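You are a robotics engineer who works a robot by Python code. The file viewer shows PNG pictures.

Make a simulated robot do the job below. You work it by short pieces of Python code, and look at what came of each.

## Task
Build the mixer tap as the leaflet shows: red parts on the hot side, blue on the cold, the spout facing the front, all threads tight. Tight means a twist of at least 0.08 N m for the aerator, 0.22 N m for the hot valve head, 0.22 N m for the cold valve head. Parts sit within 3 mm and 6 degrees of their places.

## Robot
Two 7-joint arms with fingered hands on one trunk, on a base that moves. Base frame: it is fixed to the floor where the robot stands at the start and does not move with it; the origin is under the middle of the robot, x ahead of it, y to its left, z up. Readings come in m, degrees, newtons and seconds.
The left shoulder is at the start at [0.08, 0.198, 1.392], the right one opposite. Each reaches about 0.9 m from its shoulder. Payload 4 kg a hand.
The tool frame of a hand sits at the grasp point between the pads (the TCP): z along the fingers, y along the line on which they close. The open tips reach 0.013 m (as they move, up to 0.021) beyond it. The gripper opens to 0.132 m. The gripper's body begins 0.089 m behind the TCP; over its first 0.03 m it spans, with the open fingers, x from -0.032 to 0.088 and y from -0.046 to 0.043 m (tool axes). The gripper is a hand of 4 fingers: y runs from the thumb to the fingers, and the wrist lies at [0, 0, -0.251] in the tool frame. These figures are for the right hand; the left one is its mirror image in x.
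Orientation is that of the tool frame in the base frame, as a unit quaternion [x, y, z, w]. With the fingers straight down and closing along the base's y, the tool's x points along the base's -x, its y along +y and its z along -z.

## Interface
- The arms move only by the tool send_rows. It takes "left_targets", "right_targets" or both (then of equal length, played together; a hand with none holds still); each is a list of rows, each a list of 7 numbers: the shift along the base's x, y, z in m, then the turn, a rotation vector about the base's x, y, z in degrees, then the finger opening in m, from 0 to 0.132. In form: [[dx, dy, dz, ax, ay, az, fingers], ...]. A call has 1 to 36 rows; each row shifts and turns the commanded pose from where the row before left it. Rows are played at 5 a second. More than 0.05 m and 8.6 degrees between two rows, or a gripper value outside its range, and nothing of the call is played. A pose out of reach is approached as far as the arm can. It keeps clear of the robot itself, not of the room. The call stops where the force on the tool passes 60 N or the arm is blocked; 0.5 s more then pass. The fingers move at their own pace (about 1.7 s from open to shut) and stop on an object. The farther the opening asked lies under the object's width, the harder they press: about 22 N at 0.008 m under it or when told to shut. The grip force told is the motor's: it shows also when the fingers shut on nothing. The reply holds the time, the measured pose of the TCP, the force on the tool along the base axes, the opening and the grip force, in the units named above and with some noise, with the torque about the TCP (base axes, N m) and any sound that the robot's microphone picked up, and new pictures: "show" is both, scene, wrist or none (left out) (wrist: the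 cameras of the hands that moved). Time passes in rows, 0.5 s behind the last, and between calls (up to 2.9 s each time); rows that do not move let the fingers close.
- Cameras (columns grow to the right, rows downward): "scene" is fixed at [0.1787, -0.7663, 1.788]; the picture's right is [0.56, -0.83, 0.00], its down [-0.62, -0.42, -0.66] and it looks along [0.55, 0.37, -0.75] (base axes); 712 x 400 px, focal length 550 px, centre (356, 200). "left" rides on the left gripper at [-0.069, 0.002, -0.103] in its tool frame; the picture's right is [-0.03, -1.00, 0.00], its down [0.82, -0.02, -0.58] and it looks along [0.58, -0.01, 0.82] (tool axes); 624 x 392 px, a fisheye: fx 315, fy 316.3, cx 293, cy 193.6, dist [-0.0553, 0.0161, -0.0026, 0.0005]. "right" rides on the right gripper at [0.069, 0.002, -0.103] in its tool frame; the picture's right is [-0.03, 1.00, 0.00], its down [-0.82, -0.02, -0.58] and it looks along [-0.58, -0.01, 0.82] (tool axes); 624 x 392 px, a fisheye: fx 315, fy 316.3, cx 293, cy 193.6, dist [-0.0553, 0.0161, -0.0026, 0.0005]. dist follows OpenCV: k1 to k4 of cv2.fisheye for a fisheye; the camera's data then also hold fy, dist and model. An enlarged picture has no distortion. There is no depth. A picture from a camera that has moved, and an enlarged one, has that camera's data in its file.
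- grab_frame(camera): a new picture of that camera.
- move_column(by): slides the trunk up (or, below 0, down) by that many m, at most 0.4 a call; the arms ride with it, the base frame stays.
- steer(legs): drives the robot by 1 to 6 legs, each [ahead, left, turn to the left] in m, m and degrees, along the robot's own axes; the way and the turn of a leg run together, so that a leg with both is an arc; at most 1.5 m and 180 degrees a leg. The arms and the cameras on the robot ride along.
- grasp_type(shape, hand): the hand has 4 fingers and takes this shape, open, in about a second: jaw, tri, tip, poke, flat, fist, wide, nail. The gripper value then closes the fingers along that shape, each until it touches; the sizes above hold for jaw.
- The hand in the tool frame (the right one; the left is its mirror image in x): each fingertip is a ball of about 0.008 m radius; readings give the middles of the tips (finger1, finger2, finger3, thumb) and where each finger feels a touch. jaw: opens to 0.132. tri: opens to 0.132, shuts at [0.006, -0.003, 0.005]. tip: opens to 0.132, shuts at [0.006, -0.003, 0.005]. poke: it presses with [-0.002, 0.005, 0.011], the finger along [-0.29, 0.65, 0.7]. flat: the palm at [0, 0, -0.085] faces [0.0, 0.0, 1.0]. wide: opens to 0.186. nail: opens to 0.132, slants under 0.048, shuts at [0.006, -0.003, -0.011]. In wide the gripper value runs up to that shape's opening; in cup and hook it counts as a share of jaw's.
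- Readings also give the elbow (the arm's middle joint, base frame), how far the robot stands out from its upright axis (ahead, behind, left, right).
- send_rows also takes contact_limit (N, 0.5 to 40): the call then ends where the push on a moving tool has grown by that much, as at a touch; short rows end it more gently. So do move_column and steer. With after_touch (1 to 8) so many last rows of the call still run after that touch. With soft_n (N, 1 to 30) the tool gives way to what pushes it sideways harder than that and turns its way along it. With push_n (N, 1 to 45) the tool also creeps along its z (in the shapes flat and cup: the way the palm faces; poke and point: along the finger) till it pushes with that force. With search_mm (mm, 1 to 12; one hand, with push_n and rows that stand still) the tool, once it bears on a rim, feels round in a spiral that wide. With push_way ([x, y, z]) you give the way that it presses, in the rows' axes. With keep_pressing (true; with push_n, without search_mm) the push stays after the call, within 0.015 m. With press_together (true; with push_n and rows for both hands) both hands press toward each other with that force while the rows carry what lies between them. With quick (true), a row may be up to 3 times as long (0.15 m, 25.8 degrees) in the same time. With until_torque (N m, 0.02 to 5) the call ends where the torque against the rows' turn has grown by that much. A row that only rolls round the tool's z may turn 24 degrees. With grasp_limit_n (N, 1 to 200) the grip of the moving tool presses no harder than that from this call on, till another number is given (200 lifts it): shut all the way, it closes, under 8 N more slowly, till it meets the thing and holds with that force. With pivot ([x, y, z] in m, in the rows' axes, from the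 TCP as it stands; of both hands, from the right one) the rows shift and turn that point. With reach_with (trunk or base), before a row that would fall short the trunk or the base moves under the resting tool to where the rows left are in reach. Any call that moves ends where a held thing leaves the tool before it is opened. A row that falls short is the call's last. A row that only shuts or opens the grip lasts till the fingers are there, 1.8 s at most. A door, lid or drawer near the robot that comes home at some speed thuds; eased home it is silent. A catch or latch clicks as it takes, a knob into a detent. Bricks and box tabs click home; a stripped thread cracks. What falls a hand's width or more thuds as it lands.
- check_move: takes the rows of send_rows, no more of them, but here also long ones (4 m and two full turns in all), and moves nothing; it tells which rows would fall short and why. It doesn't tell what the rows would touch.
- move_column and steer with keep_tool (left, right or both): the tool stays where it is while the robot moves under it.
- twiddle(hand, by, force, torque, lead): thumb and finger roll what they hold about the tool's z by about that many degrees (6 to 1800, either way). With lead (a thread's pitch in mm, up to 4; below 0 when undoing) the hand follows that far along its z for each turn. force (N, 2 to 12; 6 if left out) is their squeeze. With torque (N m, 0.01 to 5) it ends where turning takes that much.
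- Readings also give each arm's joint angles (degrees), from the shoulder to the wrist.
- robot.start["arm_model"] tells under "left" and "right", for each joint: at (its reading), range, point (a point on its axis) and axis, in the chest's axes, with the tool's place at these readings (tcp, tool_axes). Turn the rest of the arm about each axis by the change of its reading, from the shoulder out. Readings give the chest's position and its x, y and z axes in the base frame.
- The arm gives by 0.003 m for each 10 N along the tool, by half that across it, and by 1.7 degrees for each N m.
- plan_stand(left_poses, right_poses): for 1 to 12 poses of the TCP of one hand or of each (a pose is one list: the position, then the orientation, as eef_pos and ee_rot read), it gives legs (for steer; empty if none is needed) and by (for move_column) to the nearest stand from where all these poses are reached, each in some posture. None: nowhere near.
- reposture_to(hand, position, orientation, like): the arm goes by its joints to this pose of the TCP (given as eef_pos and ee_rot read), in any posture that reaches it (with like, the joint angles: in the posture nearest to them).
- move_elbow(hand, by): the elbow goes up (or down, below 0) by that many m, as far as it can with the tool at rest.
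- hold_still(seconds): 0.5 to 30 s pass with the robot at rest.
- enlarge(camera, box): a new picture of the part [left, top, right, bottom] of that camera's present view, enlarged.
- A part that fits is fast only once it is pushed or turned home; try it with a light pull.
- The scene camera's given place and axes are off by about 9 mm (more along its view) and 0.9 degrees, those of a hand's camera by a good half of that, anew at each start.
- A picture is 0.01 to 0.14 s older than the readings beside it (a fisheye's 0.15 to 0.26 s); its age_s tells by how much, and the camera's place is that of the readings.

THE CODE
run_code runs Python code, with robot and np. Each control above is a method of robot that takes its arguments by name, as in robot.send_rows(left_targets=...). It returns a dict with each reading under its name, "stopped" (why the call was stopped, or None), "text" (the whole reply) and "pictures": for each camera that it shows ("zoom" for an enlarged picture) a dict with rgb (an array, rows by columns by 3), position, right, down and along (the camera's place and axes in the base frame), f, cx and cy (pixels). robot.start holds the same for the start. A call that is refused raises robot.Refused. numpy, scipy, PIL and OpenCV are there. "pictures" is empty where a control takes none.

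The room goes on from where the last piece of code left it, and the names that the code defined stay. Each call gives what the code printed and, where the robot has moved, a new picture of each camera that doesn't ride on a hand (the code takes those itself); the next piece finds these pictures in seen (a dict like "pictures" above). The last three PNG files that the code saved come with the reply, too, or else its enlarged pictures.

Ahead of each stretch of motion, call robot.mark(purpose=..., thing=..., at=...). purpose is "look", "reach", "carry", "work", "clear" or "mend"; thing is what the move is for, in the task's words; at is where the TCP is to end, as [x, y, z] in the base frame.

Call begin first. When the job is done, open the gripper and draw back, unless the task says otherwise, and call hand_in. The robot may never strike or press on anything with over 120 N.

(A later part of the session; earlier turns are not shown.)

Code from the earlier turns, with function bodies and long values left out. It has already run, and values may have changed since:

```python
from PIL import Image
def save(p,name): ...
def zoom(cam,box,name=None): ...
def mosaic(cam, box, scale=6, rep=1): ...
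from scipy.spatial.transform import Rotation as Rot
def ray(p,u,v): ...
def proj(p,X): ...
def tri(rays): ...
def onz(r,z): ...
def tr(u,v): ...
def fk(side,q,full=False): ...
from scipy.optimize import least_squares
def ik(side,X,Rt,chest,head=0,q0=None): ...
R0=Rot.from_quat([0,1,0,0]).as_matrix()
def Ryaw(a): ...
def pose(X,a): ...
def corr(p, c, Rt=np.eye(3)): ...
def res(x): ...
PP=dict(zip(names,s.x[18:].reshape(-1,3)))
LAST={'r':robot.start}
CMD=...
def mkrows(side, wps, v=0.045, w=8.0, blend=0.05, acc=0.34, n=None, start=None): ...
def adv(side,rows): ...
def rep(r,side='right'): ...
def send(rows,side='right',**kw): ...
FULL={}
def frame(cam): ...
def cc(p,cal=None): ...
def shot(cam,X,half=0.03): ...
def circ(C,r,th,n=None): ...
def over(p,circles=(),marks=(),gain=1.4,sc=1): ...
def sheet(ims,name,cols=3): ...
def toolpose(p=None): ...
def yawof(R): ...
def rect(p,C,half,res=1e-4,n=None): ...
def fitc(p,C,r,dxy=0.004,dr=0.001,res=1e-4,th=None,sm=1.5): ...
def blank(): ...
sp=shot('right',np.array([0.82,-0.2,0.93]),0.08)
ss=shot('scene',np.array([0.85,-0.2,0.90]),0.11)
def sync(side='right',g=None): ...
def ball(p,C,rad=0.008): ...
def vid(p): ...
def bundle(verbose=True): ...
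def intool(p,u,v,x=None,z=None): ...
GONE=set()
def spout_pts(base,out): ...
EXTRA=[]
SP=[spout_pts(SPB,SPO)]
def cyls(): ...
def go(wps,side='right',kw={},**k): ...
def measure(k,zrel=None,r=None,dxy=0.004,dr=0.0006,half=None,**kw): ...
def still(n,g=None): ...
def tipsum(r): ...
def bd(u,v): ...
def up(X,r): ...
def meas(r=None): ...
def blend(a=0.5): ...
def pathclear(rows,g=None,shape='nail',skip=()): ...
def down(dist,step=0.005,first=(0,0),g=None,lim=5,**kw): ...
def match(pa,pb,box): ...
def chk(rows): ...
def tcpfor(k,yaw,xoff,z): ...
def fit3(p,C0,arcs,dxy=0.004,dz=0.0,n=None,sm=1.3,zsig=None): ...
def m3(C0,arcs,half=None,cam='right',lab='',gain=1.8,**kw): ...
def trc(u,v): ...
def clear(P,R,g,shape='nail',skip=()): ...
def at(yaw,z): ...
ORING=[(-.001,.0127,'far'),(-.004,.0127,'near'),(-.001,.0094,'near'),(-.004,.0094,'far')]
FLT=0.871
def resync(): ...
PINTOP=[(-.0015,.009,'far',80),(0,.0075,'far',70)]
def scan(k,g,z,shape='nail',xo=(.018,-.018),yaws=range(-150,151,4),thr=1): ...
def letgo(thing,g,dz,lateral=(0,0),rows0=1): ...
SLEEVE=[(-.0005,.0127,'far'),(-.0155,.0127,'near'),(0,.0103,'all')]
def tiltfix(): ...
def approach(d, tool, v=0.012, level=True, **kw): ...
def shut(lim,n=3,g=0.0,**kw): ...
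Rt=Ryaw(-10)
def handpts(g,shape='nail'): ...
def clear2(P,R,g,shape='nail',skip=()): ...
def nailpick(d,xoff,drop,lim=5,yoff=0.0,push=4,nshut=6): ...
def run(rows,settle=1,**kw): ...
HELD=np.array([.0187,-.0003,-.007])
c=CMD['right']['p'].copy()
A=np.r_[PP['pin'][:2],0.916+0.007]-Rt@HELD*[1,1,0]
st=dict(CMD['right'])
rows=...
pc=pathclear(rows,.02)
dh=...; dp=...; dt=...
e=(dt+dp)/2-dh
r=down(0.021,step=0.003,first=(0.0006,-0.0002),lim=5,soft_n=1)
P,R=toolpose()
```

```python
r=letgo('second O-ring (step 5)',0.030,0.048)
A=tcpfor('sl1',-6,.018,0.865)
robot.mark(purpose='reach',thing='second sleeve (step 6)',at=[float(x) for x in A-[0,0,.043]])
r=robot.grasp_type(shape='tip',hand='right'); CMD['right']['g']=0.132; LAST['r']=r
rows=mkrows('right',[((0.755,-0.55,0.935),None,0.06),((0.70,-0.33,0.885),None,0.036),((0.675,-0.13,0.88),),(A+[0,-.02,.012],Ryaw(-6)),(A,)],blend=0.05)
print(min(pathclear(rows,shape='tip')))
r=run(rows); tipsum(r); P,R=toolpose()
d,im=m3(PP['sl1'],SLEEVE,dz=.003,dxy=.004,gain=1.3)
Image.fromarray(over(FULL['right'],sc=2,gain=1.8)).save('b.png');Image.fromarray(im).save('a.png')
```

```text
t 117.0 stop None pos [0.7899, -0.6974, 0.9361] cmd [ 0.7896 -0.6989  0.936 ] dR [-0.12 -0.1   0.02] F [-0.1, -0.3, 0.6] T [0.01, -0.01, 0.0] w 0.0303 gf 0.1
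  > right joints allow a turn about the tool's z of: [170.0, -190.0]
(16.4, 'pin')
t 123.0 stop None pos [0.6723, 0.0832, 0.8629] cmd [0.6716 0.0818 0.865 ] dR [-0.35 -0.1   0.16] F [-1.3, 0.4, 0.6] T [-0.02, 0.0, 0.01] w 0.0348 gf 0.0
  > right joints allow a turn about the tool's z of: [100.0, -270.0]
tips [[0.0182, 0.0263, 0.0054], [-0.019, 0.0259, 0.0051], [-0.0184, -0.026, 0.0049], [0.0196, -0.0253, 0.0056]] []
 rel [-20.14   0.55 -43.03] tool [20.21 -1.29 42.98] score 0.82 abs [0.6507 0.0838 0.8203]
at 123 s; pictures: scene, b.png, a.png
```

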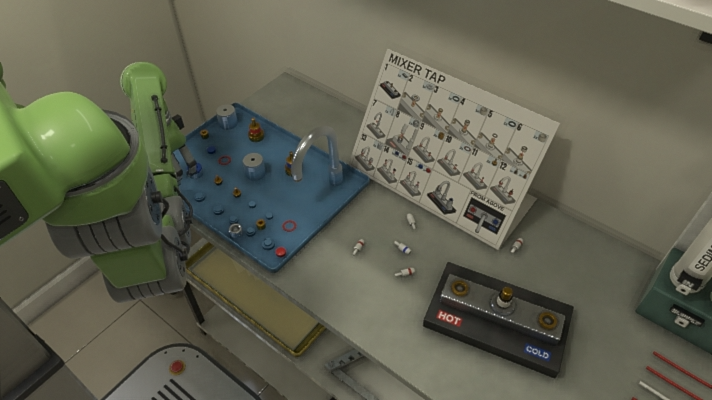

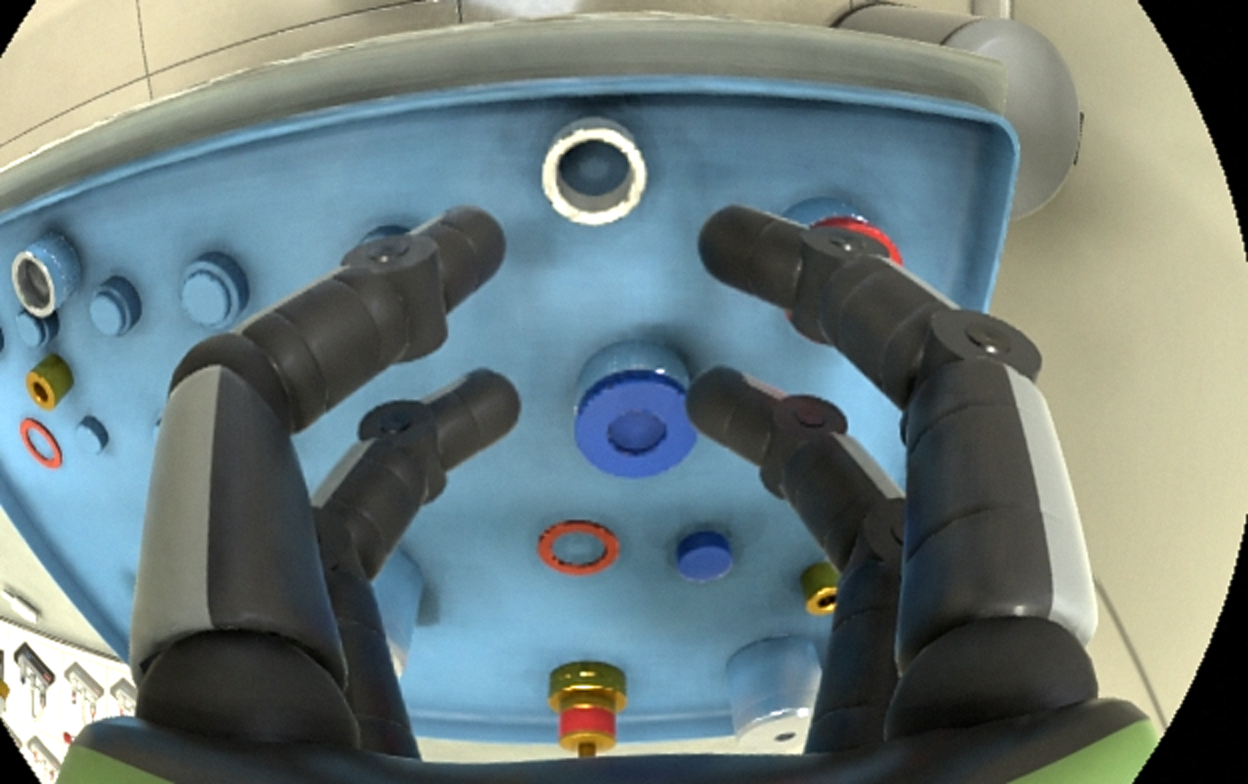

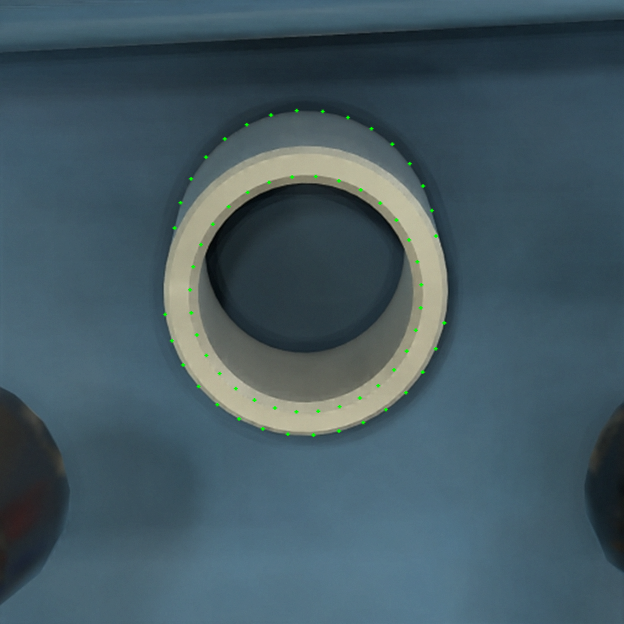

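```python
p=FULL['right']
for u,v in [(390,253),(845,244),(987,340)]: print(intool(p,u/2,v/2,x=0.0275))
def handpts(g,shape='nail'):
    y=g/2+.008
    if shape=='nail':
        zt=np.interp(g,[0,.048,.056,.09],[-.011,-.011,-.006,.005]); zj=np.interp(g,[0,.048,.056,.09],[-.0205,-.021,-.023,-.022]); yj=np.interp(g,[0,.048,.056,.09],[.0215,.021,.017,.0])
        ch=[(y,zt,.008),(y+yj*.6,zt*.4+zj*.6,.0085),(y+yj,zj,.011),(np.interp(g,[0,.03,.056],[.049,.058,.062]),np.interp(g,[0,.056],[-.046,-.054]),.012),(.035,-.09,.014)]
    else:
        f=lambda a:np.interp(g,[0,.035,.132],a)
        ch=[(y,.005,.008),(f([.015,.032,.070]),-.008,.0085),(f([.02,.036,.067]),f([-.017,-.018,-.021]),.011),(f([.042,.05,.059]),f([-.042,-.046,-.051]),.012),(.035,-.09,.014)]
    o=[]
    for a,b in zip(ch[:-1],ch[1:]):
        for t in np.linspace(0,1,5):
            c=np.array(a)*(1-t)+np.array(b)*t
            o+=[(sx*.018,sy*c[0],c[1],c[2]) for sx in(1,-1) for sy in(1,-1)]
    o+=[(x,y_,z,.015) for x in(-.02,0,.02) for y_ in(-.03,0,.03) for z in(-.1,-.125)]+[(x,0,z,.018) for x in(.05,.072) for z in(-.105,-.125)]+[(0,0,z,.042) for z in(-.15,-.17,-.19,-.21)]
    return np.array(o)
T_=P+d-R@[.0185,0,0]; print(clear(T_,R,.035,'tip',('sl1',)))
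def approach(d,tool,v=.012,level=True,g=None,**kw):
    R=CMD['right']['R']; e=d-R@np.array(tool); c=CMD['right']['p'].copy()
    rows=mkrows('right',[(c+[e[0],e[1],e[2]*.4],None,g),(c+e,)],v=v,blend=.004,acc=.5)
    t=tiltfix()
    if level and np.linalg.norm(t)>.25: rows[0][3:6]=[float(x) for x in t*.8]
    r=send(rows,**kw); CMD['right']['R']=R; frame('right'); return r
if clear(T_,R,.035,'tip',('sl1',))[0]>2:
    r=approach(d,[.0185,0,0.0]); r=shut(9,n=1); P,R=toolpose()
    d,im=m3(P+R@[.0185,0,0],SLEEVE,dz=.002,dxy=.002,gain=1.3); Image.fromarray(im).save('a.png')
```

```text
[ 0.0275 -0.0335 -0.0197]
[ 0.0275  0.0386 -0.0173]
[ 0.0275  0.0487 -0.0473]
(4.7, 'kr')
t 124.5 stop None pos [0.6711, 0.0806, 0.8213] cmd [0.6698 0.0811 0.821 ] dR [-0.73 -0.18  0.04] F [0.7, 1.3, 0.0] T [-0.01, 0.05, -0.03] w 0.0348 gf 0.1
  > right joints allow a turn about the tool's z of: [90.0, -280.0]
t 125.6 stop None pos [0.6709, 0.0807, 0.8213] cmd [0.6698 0.0811 0.821 ] dR [-0.35 -0.1   0.16] F [0.0, -0.3, 0.1] T [0.01, 0.0, -0.04] w 0.0147 gf 0.0
  > right joints allow a turn about the tool's z of: [90.0, -270.0]
tips [[0.0182, 0.0217, 0.0056], [-0.0179, 0.0099, 0.0057], [-0.0178, -0.0124, 0.005], [0.0188, -0.0185, 0.0062]] [('right_touch', [[0.0185, 0.0139, 0.0048], None, None, [0.0194, -0.0104, 0.006]])]
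 rel [-18.45   3.45  -1.04] tool [18.71  1.54  1.02] score 0.8 abs [0.6523 0.0841 0.8217]
at 126 s; pictures: scene, a.png
```

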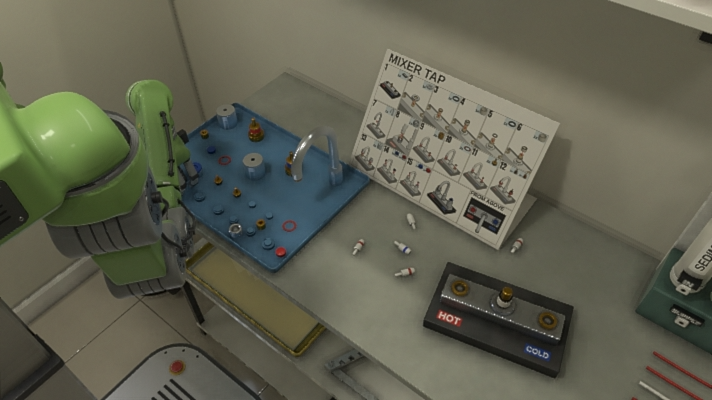

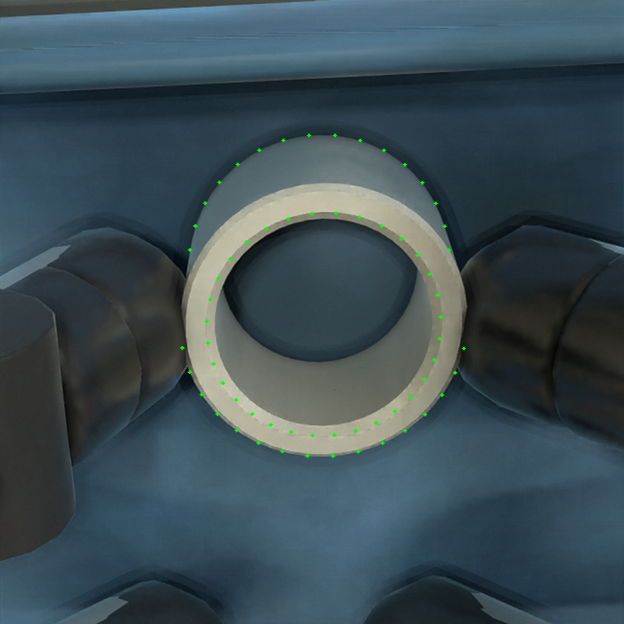

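```python
r=send(still(2,0.0)); tipsum(r)
HELD=np.array([.0187,.001,.001]); GONE.add('sl1'); PP['pin'][:2]=[0.7712,-0.6945]
robot.mark(purpose='carry',thing='second sleeve (step 6)',at=[0.79,-0.698,0.912])
c=CMD['right']['p'].copy(); A=np.r_[PP['pin'][:2],0.916+0.017+.008]-Rt@HELD*[1,1,0]
rows=mkrows('right',[(c+[0,0,.055],Ryaw(-6)),((0.678,-0.13,0.88),),((0.71,-0.33,0.882),),((0.77,-0.56,0.95),),(A+[0,0.01,.02],Rt),(A,)],blend=0.04)
pc=pathclear(rows,.02,'tip'); print(min(pc[1:-2]))
if r['right_grip_force']>5:
    r=run(rows); tipsum(r); P,R=toolpose()
    dh,im=m3(P+R@HELD,SLEEVE,dz=.002,dxy=.0015,gain=1.5,lab='held',half=.03)
    dp,im2=m3(np.r_[PP['pin'][:2],FLT],[(-.0005,.022,'near',85),(0,.0213,'near',85)],dz=.003,dxy=.004,lab='flange')
    dt,im3=m3(P+dp+[0,0,.045],PINTOP,dz=0,dxy=.002,lab='pin top',half=.016)
    sheet([im,im3],'a.png')
```

```text
t 126.3 stop None pos [0.671, 0.0807, 0.8214] cmd [0.6698 0.0811 0.821 ] dR [-0.35 -0.1   0.16] F [0.2, -1.1, -0.2] T [-0.02, 0.02, 0.0] w 0.0127 gf 9.2
  > right joints allow a turn about the tool's z of: [90.0, -270.0]
tips [[0.018, 0.0183, 0.0041], [-0.0172, 0.0037, 0.0049], [-0.018, -0.0076, 0.0051], [0.0191, -0.0153, 0.005]] [('right_touch', [[0.0182, 0.0143, 0.0059], None, None, [0.0188, -0.0102, 0.0041]])]
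(28.1, 'kb')
t 131.8 stop None pos [0.7893, -0.7008, 0.9409] cmd [ 0.7894 -0.6987  0.941 ] dR [ 0.   0.  -0.1] F [0.2, 0.0, -0.4] T [0.0, 0.01, 0.0] w 0.0123 gf 9.4
  > right joints allow a turn about the tool's z of: [170.0, -180.0]
tips [[0.018, 0.0183, 0.0041], [-0.0172, 0.0037, 0.0049], [-0.018, -0.0076, 0.0051], [0.0191, -0.0153, 0.005]] [('right_touch', [[0.0174, 0.0143, 0.0052], None, None, [0.0186, -0.0088, 0.0053]])]
held rel [-17.66   5.02   0.39] tool [18.27  1.8  -0.4 ] score 0.95 abs [ 0.7703 -0.696   0.9407]
flange rel [-17.68   6.75 -70.26] tool [18.6   3.59 70.25] score 1.0 abs [ 0.7703 -0.6943  0.8701]
pin top rel [-18.53   6.72 -25.26] tool [19.43  3.35 25.25] score 0.68 abs [ 0.7694 -0.6943  0.9151]
at 132 s; pictures: scene, a.png
```

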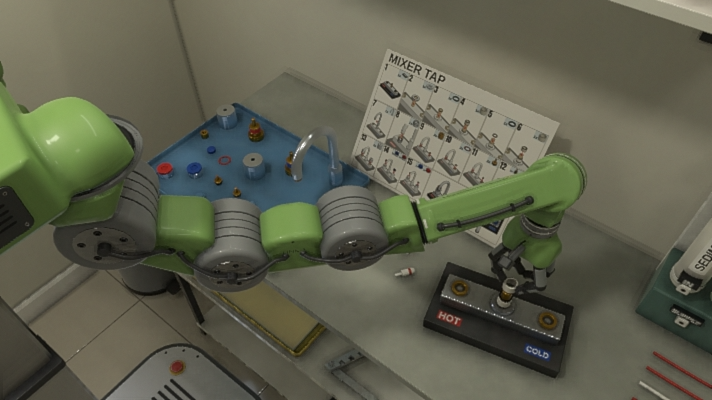

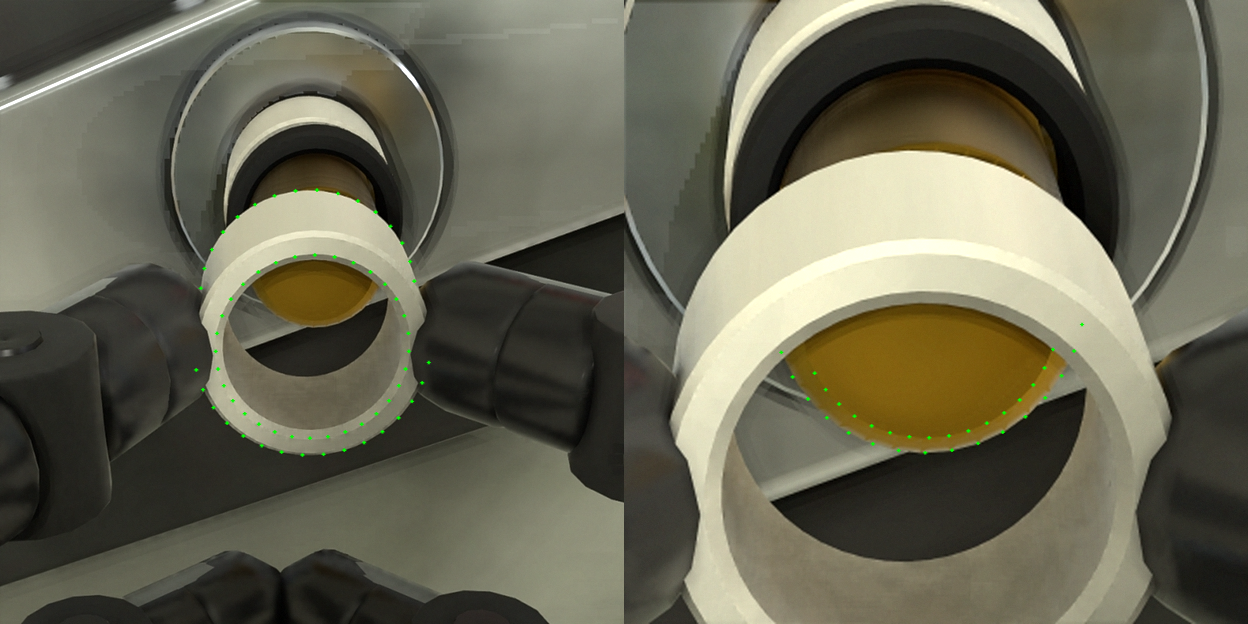

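```python
e=(dt*.15+dp*.85)-dh
r=down(0.038,step=0.0042,first=e[:2],lim=6,soft_n=2); tipsum(r); P,R=toolpose(); print(P)
sheet([over(shot('right',P+R@HELD,0.025),gain=1.5),over(shot('scene',P+R@HELD,0.04),gain=1.8)[:,44:668]],'a.png')
```

```text
t 134.6 stop stopped in row 11 (right hand): the force on the tool changed by as much as was asked; the commanded pose now lies on the row's line, as far along as the tool got pos [0.7902, -0.6993, 0.9099] cmd [ 0.7889 -0.6981  0.9028] dR [-0.1   0.12 -0.33] F [-1.2, -0.2, 2.4] T [0.01, 0.07, 0.03] w 0.0122 gf 9.0
  > right joints allow a turn about the tool's z of: [160.0, -190.0]
  > stopped in row 11 (right hand): the force on the tool changed by as much as was asked; the commanded pose now lies on the row's line, as far along as the tool got
tips [[0.018, 0.0183, 0.0041], [-0.0175, 0.0032, 0.0044], [-0.0181, -0.0067, 0.0043], [0.0191, -0.0153, 0.005]] [('right_touch', [[0.0183, 0.0122, 0.0053], None, None, [0.0188, -0.0105, 0.0048]])]
[ 0.7895 -0.6977  0.9111]
at 135 s; pictures: scene, a.png
```

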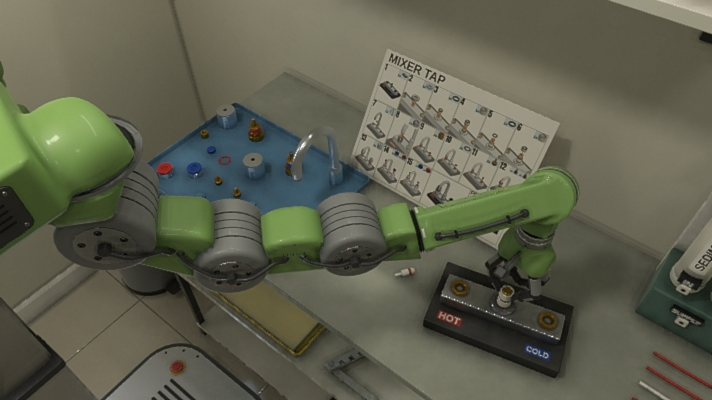

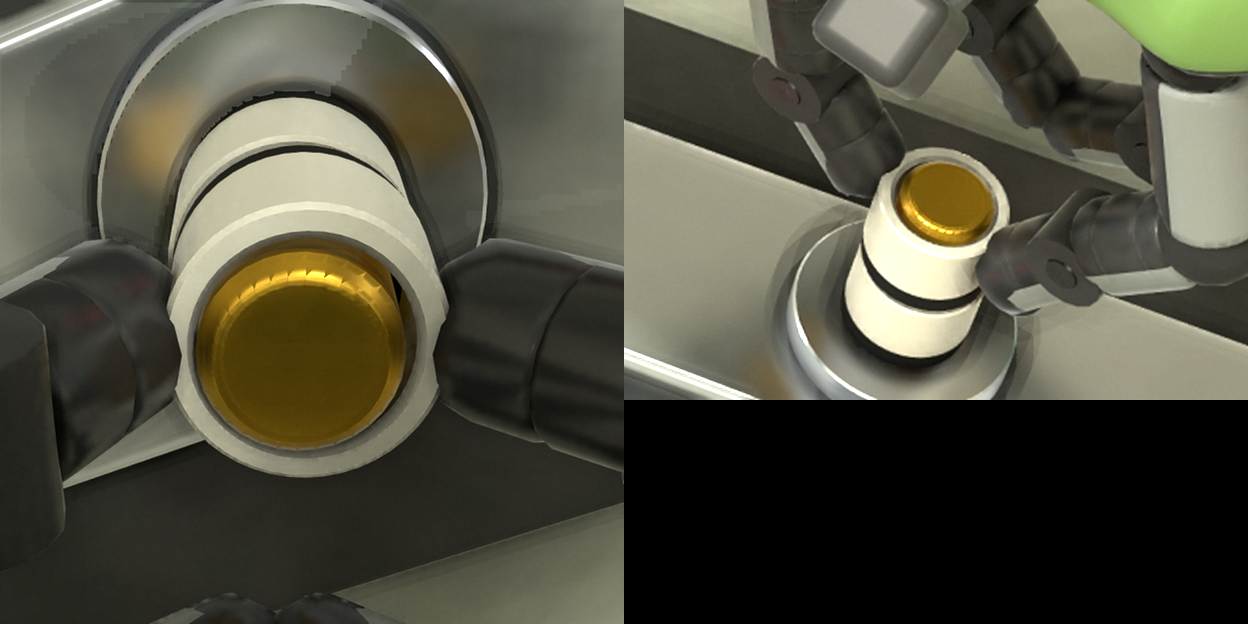

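```python
CMD['right']['p']=meas()
robot.mark(purpose='clear',thing='second sleeve (step 6)',at=[0.79,-0.698,1.01])
r=send(still(1,0.045))
r=robot.move_column(by=0.10); CMD['right']['p'][2]+=.10; CMD['left']['p'][2]+=.10; rep(r); print(r['chest position']); frame('right'); blend(); P,R=toolpose()
TAPV={}
HOTR=[(-.0003,.0161,'far'),(0,.0161,'near'),(0,.0112,'all')]
ims=[]
for k,arcs in(('hot',HOTR),('cold',HOTR),('pin',[(0,.0075,'all')])):
    d,im=m3(PP[k],arcs,dxy=.004,lab=k,half=.03); TAPV[k]=d; ims.append(im[::2,::2])
print(TAPV['cold']-TAPV['hot'],TAPV['pin']-TAPV['hot'])
sheet(ims+[over(FULL['right'])[40:352,156:468]],'a.png',cols=4)
```

```text
t 136.0 stop None pos [0.7907, -0.6993, 0.9104] cmd [ 0.7899 -0.6985  0.9105] dR [-0.1   0.12 -0.33] F [0.1, -0.3, -0.7] T [0.03, -0.01, 0.0] w 0.0448 gf 0.0
  > right joints allow a turn about the tool's z of: [160.0, -190.0]
t 137.8 stop None pos [0.79, -0.6988, 1.0095] cmd [ 0.7899 -0.6985  1.0105] dR [ 0.    0.   -0.33] F [0.2, 0.2, -0.1] T [0.0, 0.0, 0.01] w 0.0446 gf 0.1
[0.294, -0.0671, 1.3574]
hot rel [ -32.09   87.4  -138.04] tool [ 47.12  80.21 138.11] score 0.66 abs [ 0.7579 -0.6105  0.8713]
cold rel [  -3.82  -79.86 -138.04] tool [-10.41 -79.38 137.99] score 0.61 abs [ 0.7862 -0.7778  0.8713]
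pin rel [-17.64   5.04 -93.51] tool [18.26  1.76 93.52] score 0.71 abs [ 0.7724 -0.6929  0.9158]
[ 0.0283 -0.1673  0.    ] [ 0.0145 -0.0824  0.0445]
at 138 s; pictures: scene, a.png
```

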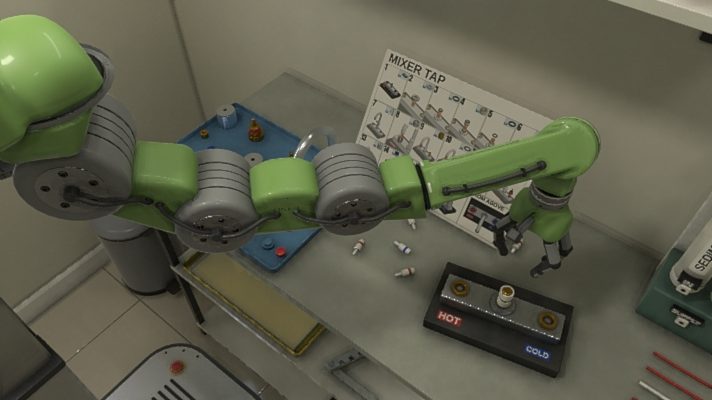

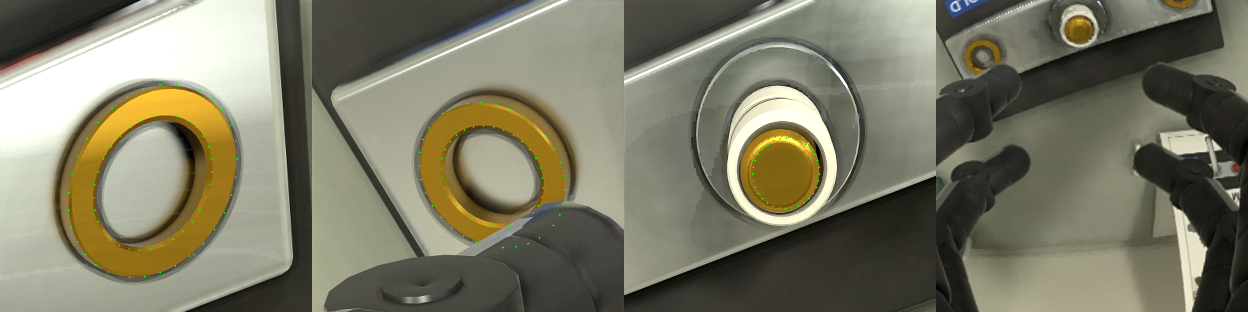

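```python
def spout_pts(base,out,h=0.016):
    d=np.r_[(out-base)[:2],0];L=np.linalg.norm(d);d/=L; zc=out[2]+h
    P=[np.r_[base[:2],z] for z in np.arange(base[2],zc,0.005)]+[np.r_[base[:2],zc]+d*L/2*(1-np.cos(t))+[0,0,L/2*np.sin(t)] for t in np.linspace(0,np.pi,40)]+[out+[0,0,z] for z in (0,.005,.01)]
    return np.array(P)
out,e=tri([ray(cc(sp),436,259),ray(cc(ss),274,260)]); hub,e2=tri([ray(cc(sp),420,438),ray(cc(ss),431,216)]); sb=onz(ray(cc(ss),434,268),0.806); print(out,hub,sb)
SPB=np.r_[(sb[:2]+hub[:2])/2,0.806];SPO=out; SP[0]=spout_pts(SPB,SPO,0.010)
Image.fromarray(over(ss,[ball(ss,x,.0115) for x in SP[0][10::4]]+[(SPB,.016),(SPB+[0,0,.047],.016),(SPO,.009)],sc=2)).save('a.png')
```

```text
[ 0.7748 -0.2057  0.9223] [ 0.8978 -0.2146  0.8545] [ 0.9024 -0.2118  0.806 ]
at 138 s; pictures: a.png
```

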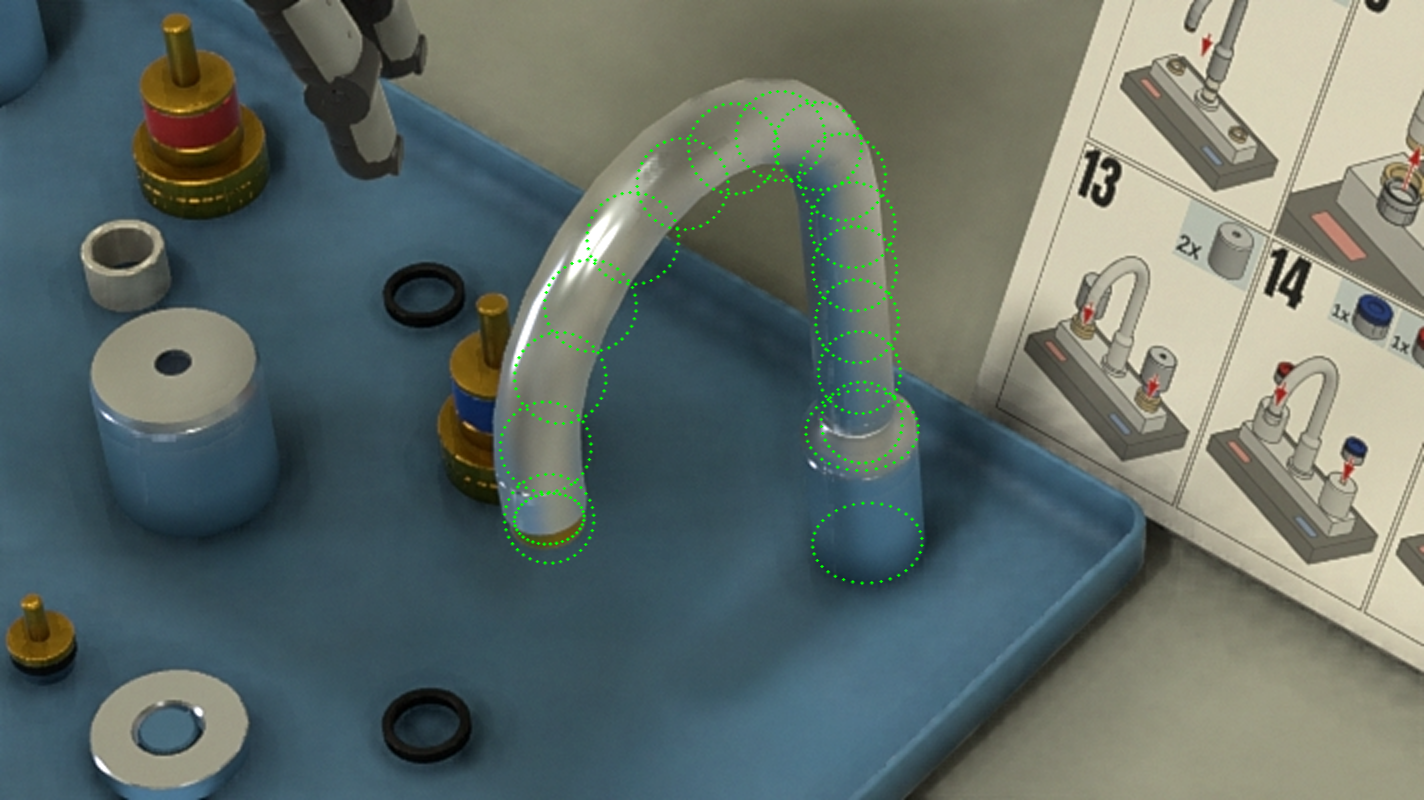

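```python
robot.mark(purpose='reach',thing='spout (step 7)',at=[0.836,-0.209,1.0])
rows=mkrows('right',[((0.80,-0.5,1.035),),((0.825,-0.285,1.04),Ryaw(-3.2),0.05)],blend=.05)
print(min(pathclear(rows,shape='tip')))
r=run(rows); P,R=toolpose()
s1=shot('right',np.array([.85,-.21,.90]),0.085); s2=shot('right',np.array([.90,-.212,.84]),0.05)
sheet([over(s1),over(s2)],'a.png')
```

```text
(39.1, 'spoutarch')
t 141.3 stop None pos [0.8258, -0.2867, 1.042] cmd [ 0.825 -0.285  1.04 ] dR [-0.12 -0.11 -0.01] F [0.5, -0.2, 0.2] T [0.01, -0.03, -0.02] w 0.0493 gf 0.0
  > right joints allow a turn about the tool's z of: [150.0, -210.0]
at 141 s; pictures: scene, a.png
```

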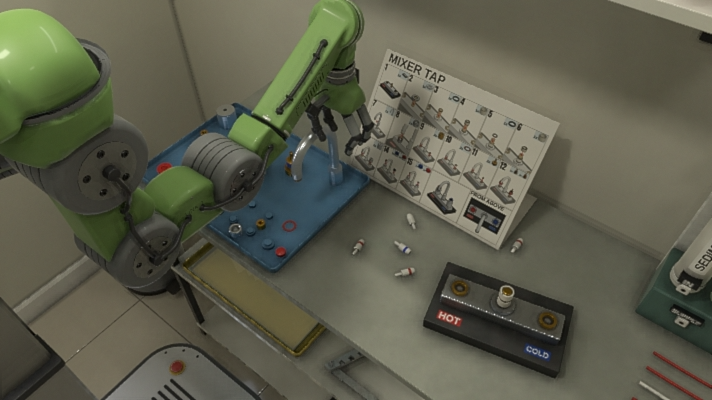

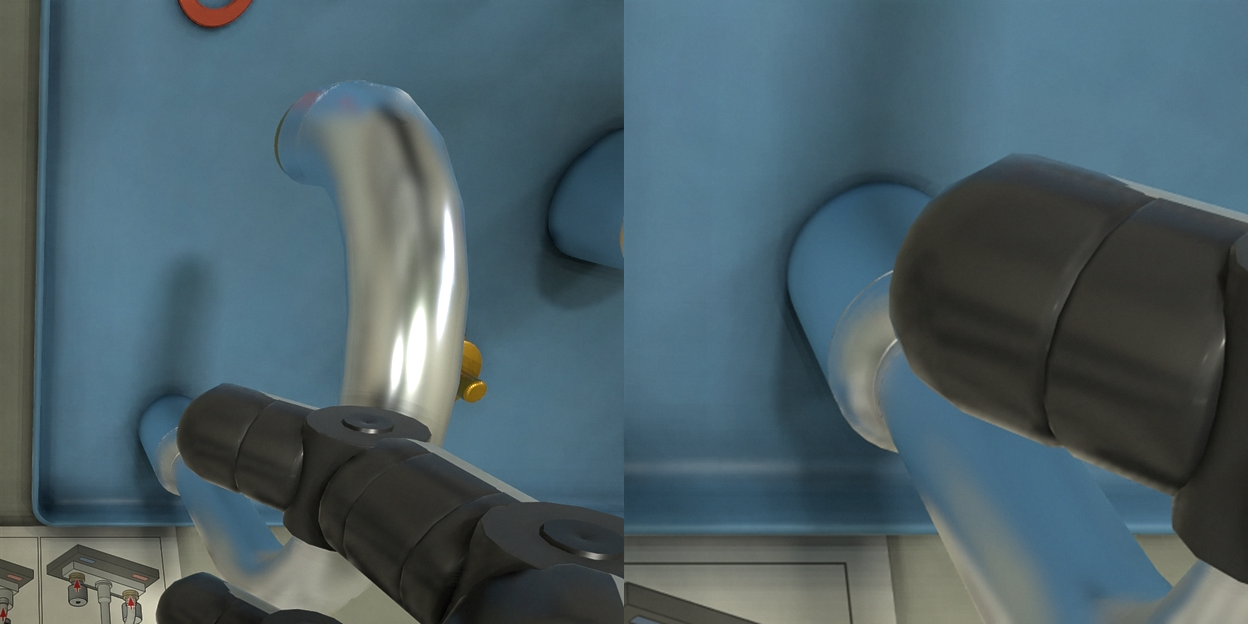

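```python
def spR(x): return Rot.from_rotvec([x[3],x[4],0]).as_matrix()@Rot.from_euler('z',x[5]).as_matrix()
def spline(sh,n=200):
    Ra,zc,zo=sh[:3]; t=np.linspace(0,np.pi,n)
    return np.vstack([np.c_[np.zeros(n),np.zeros(n),np.linspace(0,zc,n)],np.c_[-Ra*(1-np.cos(t)),0*t,zc+Ra*np.sin(t)],np.c_[np.full(40,-2*Ra),np.zeros(40),np.linspace(zc,zo,40)]])
def spres(x,sh,obs):
    Rm=spR(x); Lc=spline(sh)@Rm.T+x[:3]; r=[]
    for q,kind,uv in obs:
        o,d=ray(q,*uv)
        if kind=='t': r.append(np.linalg.norm(np.cross(Lc-o,d),axis=1).min()-sh[3])
        elif kind=='h': n=np.cross(Rm[:,2],d); r.append(abs((x[:3]-o)@n)/np.linalg.norm(n)-sh[4])
        else:
            C,rad={'b':(x[:3],sh[4]),'o':(x[:3]+Rm@[-2*sh[0],0,sh[2]],sh[3])}[kind]
            X=o+d*((C-o)@Rm[:,2])/(d@Rm[:,2]); r.append((np.linalg.norm(X-C)-rad)*.8)
    return np.array(r)
qs,q1,q2=cc(ss),cc(s1),cc(s2)
O=[(qs,'t',(u/2,v/2)) for u,v in [(497,480),(495,430),(505,370),(527,300),(563,225),(600,175),(650,125),(700,95),(760,78),(810,86),(848,115),(872,160),(882,230),(887,300),(892,370),(584,480),(583,420),(592,360),(615,300),(655,240),(700,200),(745,172),(800,220),(808,300),(816,380)]]
O+=[(qs,'h',(u/2,v/2)) for u,v in [(805,440),(808,490),(812,540),(919,440),(922,490),(926,535)]]+[(qs,'b',(u/2,v/2)) for u,v in [(868,584),(835,575),(905,572)]]+[(qs,'o',(u/2,v/2)) for u,v in [(545,535),(520,529),(572,526)]]
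O+=[(q1,'t',uv) for uv in [(395,88),(440,140),(458,195),(467,260),(464,335),(455,400),(325,190),(341,220),(348,280),(346,340),(341,400),(360,80)]]+[(q1,'o',uv) for uv in [(280,145),(291,110),(300,180)]]
O+=[(q2,'b',uv) for uv in [(165,275),(191,215),(251,183)]]+[(q2,'h',uv) for uv in [(176,330),(206,395)]]+[(q2,'t',uv) for uv in [(276,455),(351,600),(446,450),(536,580)]]
ns=sum(o[0] is qs for o in O)
def f(z):
    x=z[:6]; x2=x.copy(); x2[:3]+=z[11:14]
    return np.r_[spres(x,z[6:11],O[:ns])/.0004,spres(x2,z[6:11],O[ns:])/.0003,z[11:14]/.0015,(x[2]-.805)/.001]
s=least_squares(f,np.r_[.902,-.212,.805,0,0,-.056,.063,.13,.122,.0115,.016,0,0,0],loss='soft_l1',x_scale=1e-3)
z=s.x; SX=z[:6];SH=z[6:11]; print(s.cost,'base',SX[:3],'tilt',np.degrees(SX[3:6]),'shape',SH,'view off',z[11:]); print(np.sqrt(np.diag(np.linalg.inv(s.jac.T@s.jac))))
Lc=spline(SH)@spR(SX).T+SX[:3]; SP[0]=Lc[::4]
apex=SX[:3]+z[11:]+spR(SX)@[-SH[0],0,SH[1]+SH[0]]; print('apex',apex,apex-P)
sheet([over(s1,[ball(s1,x+z[11:],SH[3]) for x in Lc[60::20]]),over(ss,[ball(ss,x,SH[3]) for x in Lc[80::20]])],'a.png')
```

```text
19.916916677707306 base [ 0.9015 -0.2131  0.8057] tilt [-0.4693 -2.2213 -3.8298] shape [0.0607 0.138  0.1256 0.0107 0.0165] view off [-0.0008  0.0003  0.0027]
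[0.0009 0.0007 0.0011 0.0046 0.0069 0.0051 0.0004 0.0018 0.0014 0.0001 0.0002 0.0008 0.0006 0.001 ]
apex [ 0.8324 -0.2072  1.0045] [ 0.0061  0.0781 -0.0366]
at 141 s; pictures: a.png
```

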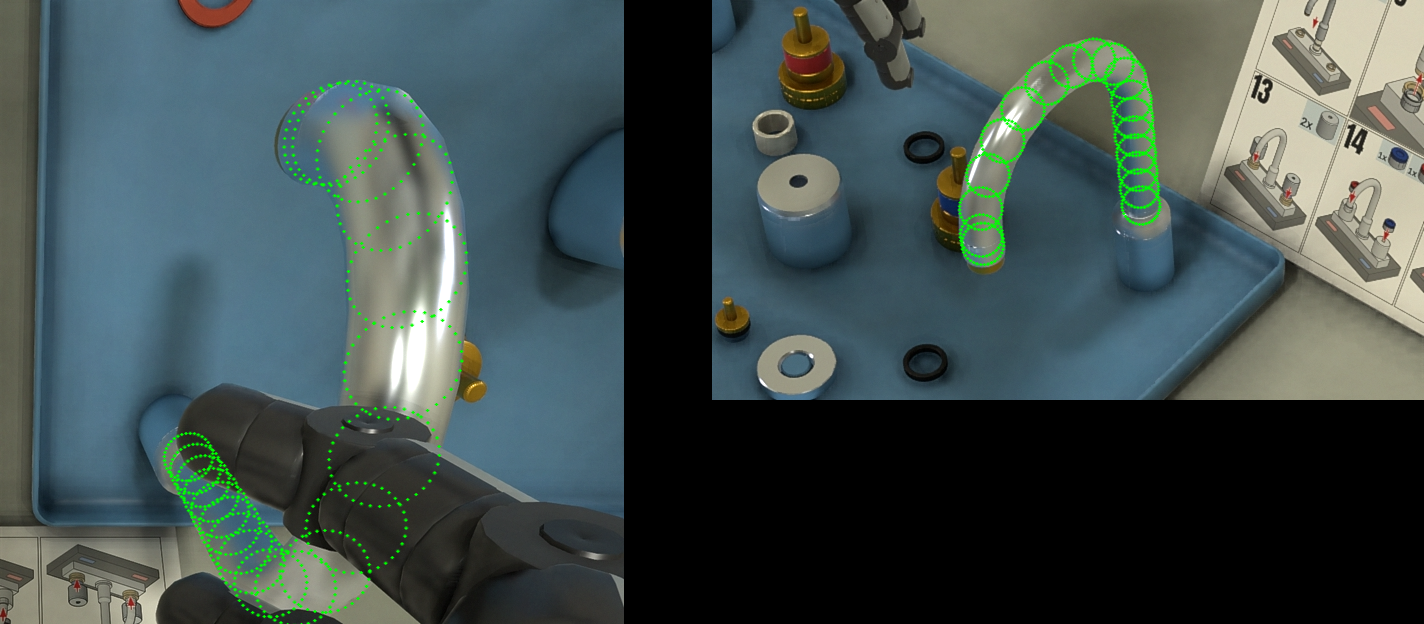

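```python
Rs=spR(SX); Rg=Rs@R0; c=CMD['right']['p'].copy(); G=c+(apex-P)+Rs@[0,0,.0023]
rows=mkrows('right',[(G+Rs@[0,0,.035],Rg,0.04),(G,)],v=.025,blend=.02)
print(pathclear(rows,shape='tip'))
r=run(rows); P,R=toolpose(); tipsum(r)
s1=shot('right',P+R@[0,0,.005],0.045)
ap=P+R@[0,0,.0023]; Lh=(spline(SH)-[-SH[0],0,SH[1]+SH[0]])@Rs.T+ap
Image.fromarray(over(s1,[ball(s1,x,SH[3]) for x in Lh[240:400:15]])).save('a.png')
```

```text
[(32.0, 'spoutarch'), (23.2, 'spoutarch'), (15.9, 'spoutarch'), (18.1, 'spoutarch'), (15.6, 'spoutarch'), (9.3, 'spoutarch'), (8.1, 'spoutarch')]
t 143.0 stop None pos [0.832, -0.2072, 1.0057] cmd [ 0.8316 -0.2074  1.0064] dR [-0.18  0.06  0.16] F [-0.2, 0.1, 0.9] T [-0.01, 0.01, -0.01] w 0.0391 gf 0.0
  > right joints allow a turn about the tool's z of: [140.0, -230.0]
tips [[0.0182, 0.0282, 0.0063], [-0.0181, 0.0275, 0.006], [-0.0182, -0.0287, 0.0054], [0.0186, -0.028, 0.0052]] []
at 143 s; pictures: scene, a.png
```

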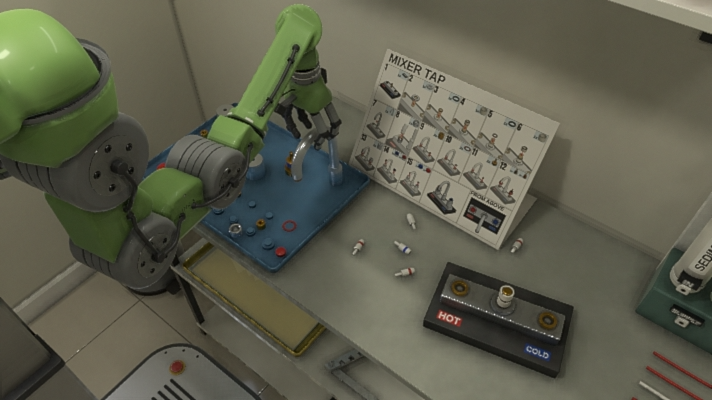

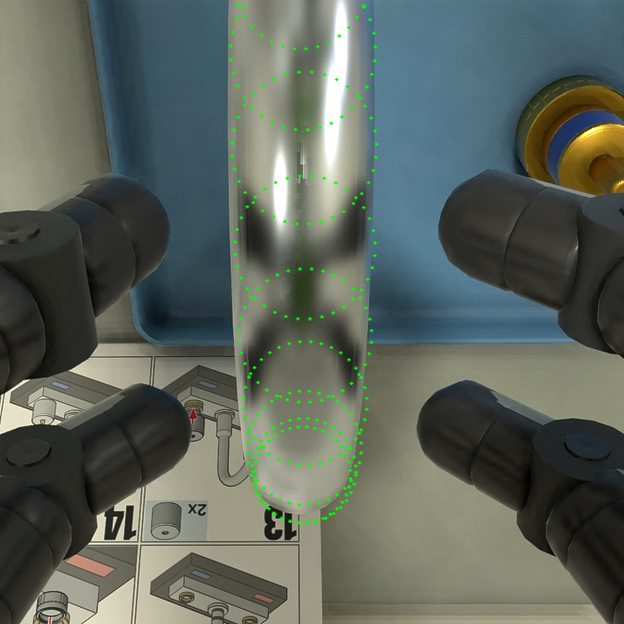

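```python
r=shut(200,n=3); 
robot.mark(purpose='carry',thing='spout (step 7)',at=[0.712,-0.705,1.072])
c=CMD['right']['p'].copy(); Rv=Ryaw(np.degrees(SX[5])); HUB=np.array([-SH[0],0,SH[1]+SH[0]+.0023])  # hub bottom in the tool frame
base=c+Rg@HUB; print(base); Gv=base-Rv@HUB
rows=mkrows('right',[(Gv+[0,0,.004],Rv,0.0),(Gv+[0,0,.058],)],v=.008,blend=.003,acc=.5)
r=send(rows+still(2),contact_limit=14); frame('right'); tipsum(r); blend(); P,R=toolpose()
sA=shot('scene',P+[.02,0,-.11],0.12)
def spdraw(p,P,R):
    Lh=P+(spline(SH)*[-1,1,-1]+HUB)@R.T
    return over(p,[ball(p,x,SH[3]) for x in Lh[100::25]]+[(P+R@HUB,SH[4],R[:,2]),(P+R@(HUB-[0,0,.047]),SH[4],R[:,2])],sc=1.6)
Image.fromarray(spdraw(sA,P,R)).save('a.png')
```

```text
t 144.8 stop None pos [0.8331, -0.208, 1.0043] cmd [ 0.8318 -0.2074  1.0062] dR [-0.18  0.06  0.16] F [1.3, -0.7, -0.5] T [0.02, 0.01, -0.01] w 0.0165 gf 22.3
  > right joints allow a turn about the tool's z of: [140.0, -230.0]
tips [[0.018, 0.0167, 0.0048], [-0.0181, 0.0157, 0.0055], [-0.0177, -0.0156, 0.005], [0.0185, -0.0156, 0.0052]] [('right_touch', [[0.0179, 0.0125, 0.0053], [-0.0173, 0.0109, 0.0051], [-0.018, -0.0092, 0.0049], [0.0187, -0.0096, 0.0053]])]
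[ 0.9001 -0.2131  0.8078]
t 147.9 stop None pos [0.8396, -0.2095, 1.0661] cmd [ 0.8395 -0.209   1.0667] dR [-0.11  0.   -0.18] F [0.2, -0.7, -2.0] T [0.01, 0.0, 0.02] w 0.0165 gf 22.0
  > right joints allow a turn about the tool's z of: [140.0, -220.0]
tips [[0.018, 0.0167, 0.0048], [-0.0181, 0.0157, 0.0055], [-0.0177, -0.0156, 0.005], [0.0185, -0.0156, 0.0052]] [('right_touch', [[0.0183, 0.0115, 0.0057], [-0.0183, 0.0109, 0.0046], [-0.0175, -0.0106, 0.0052], [0.0192, -0.0099, 0.0058]])]
at 148 s; pictures: scene, a.png
```

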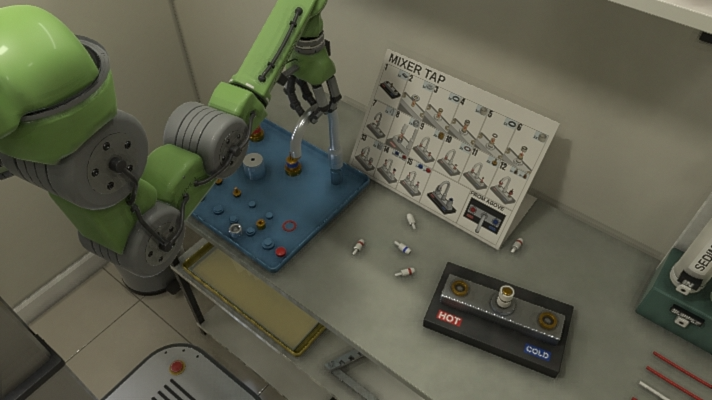

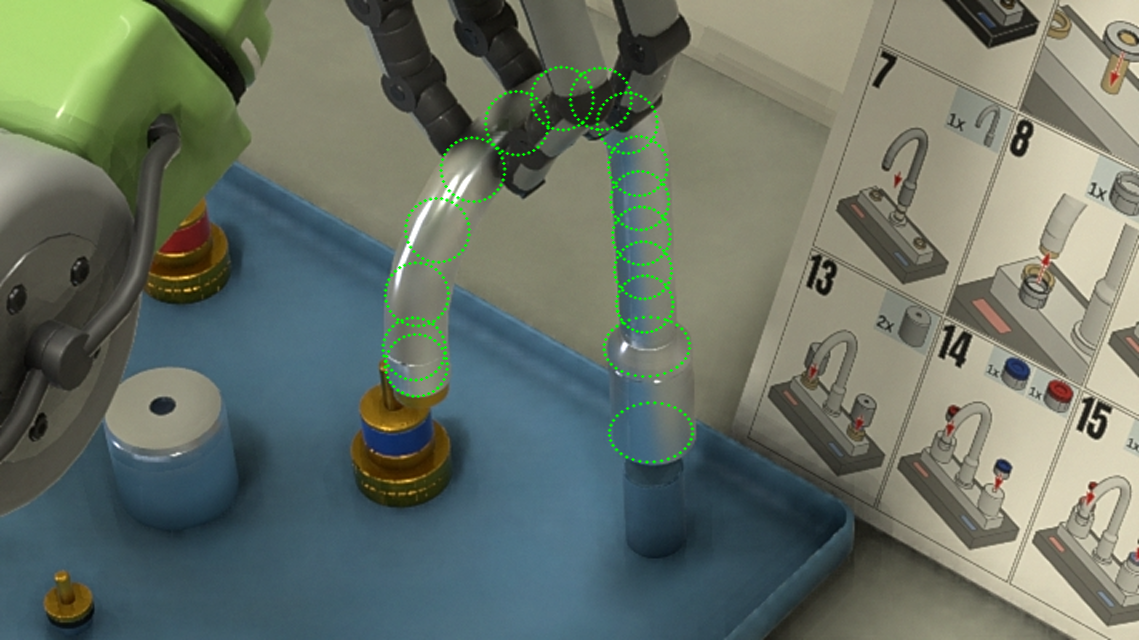

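```python
GONE.add('spout'); EXTRA.append(('speg',np.r_[SX[:2],.85],.013)); SP[0]=np.array([[9.,9,9]])
PP['pin'][:2]=[0.7714,-0.6942]
Rt=Ryaw(9.6); A=np.r_[PP['pin'][:2],0.916+.008]-Rt@HUB; print(A)
rows=mkrows('right',[((0.825,-0.40,1.075),),((0.775,-0.58,1.12),),(A+[0.004,.012,.012],Rt),(A,)],blend=.06,v=.04)
r=run(rows,settle=2); tipsum(r); P,R=toolpose()
sA=shot('scene',P+[.03,0,-.15],0.10); sB=shot('scene',PP['pin'],0.04)
Image.fromarray(spdraw(sA,P,R)).save('a.png')
Image.fromarray(over(sB,[(P+R@HUB,SH[4],R[:,2]),(P+R@(HUB-[0,0,.047]),SH[4],R[:,2]),(np.r_[PP['pin'][:2],.911],.0127),(np.r_[PP['pin'][:2],.871],.0215)],sc=2)).save('b.png')
```

```text
[ 0.7115 -0.7043  1.125 ]
t 152.4 stop None pos [0.7114, -0.7042, 1.1243] cmd [ 0.7115 -0.7043  1.125 ] dR [-0.09 -0.24 -0.31] F [-0.5, -0.9, -2.3] T [-0.03, 0.05, -0.03] w 0.0168 gf 21.8
  > right joints allow a turn about the tool's z of: [210.0, -140.0]
tips [[0.018, 0.0167, 0.0048], [-0.0183, 0.0159, 0.0046], [-0.0177, -0.0156, 0.005], [0.0185, -0.0156, 0.0052]] [('right_touch', [[0.0182, 0.0119, 0.006], [-0.0174, 0.0112, 0.0046], [-0.0191, -0.0114, 0.0051], [0.0186, -0.01, 0.0049]])]
at 152 s; pictures: scene, a.png, b.png
```

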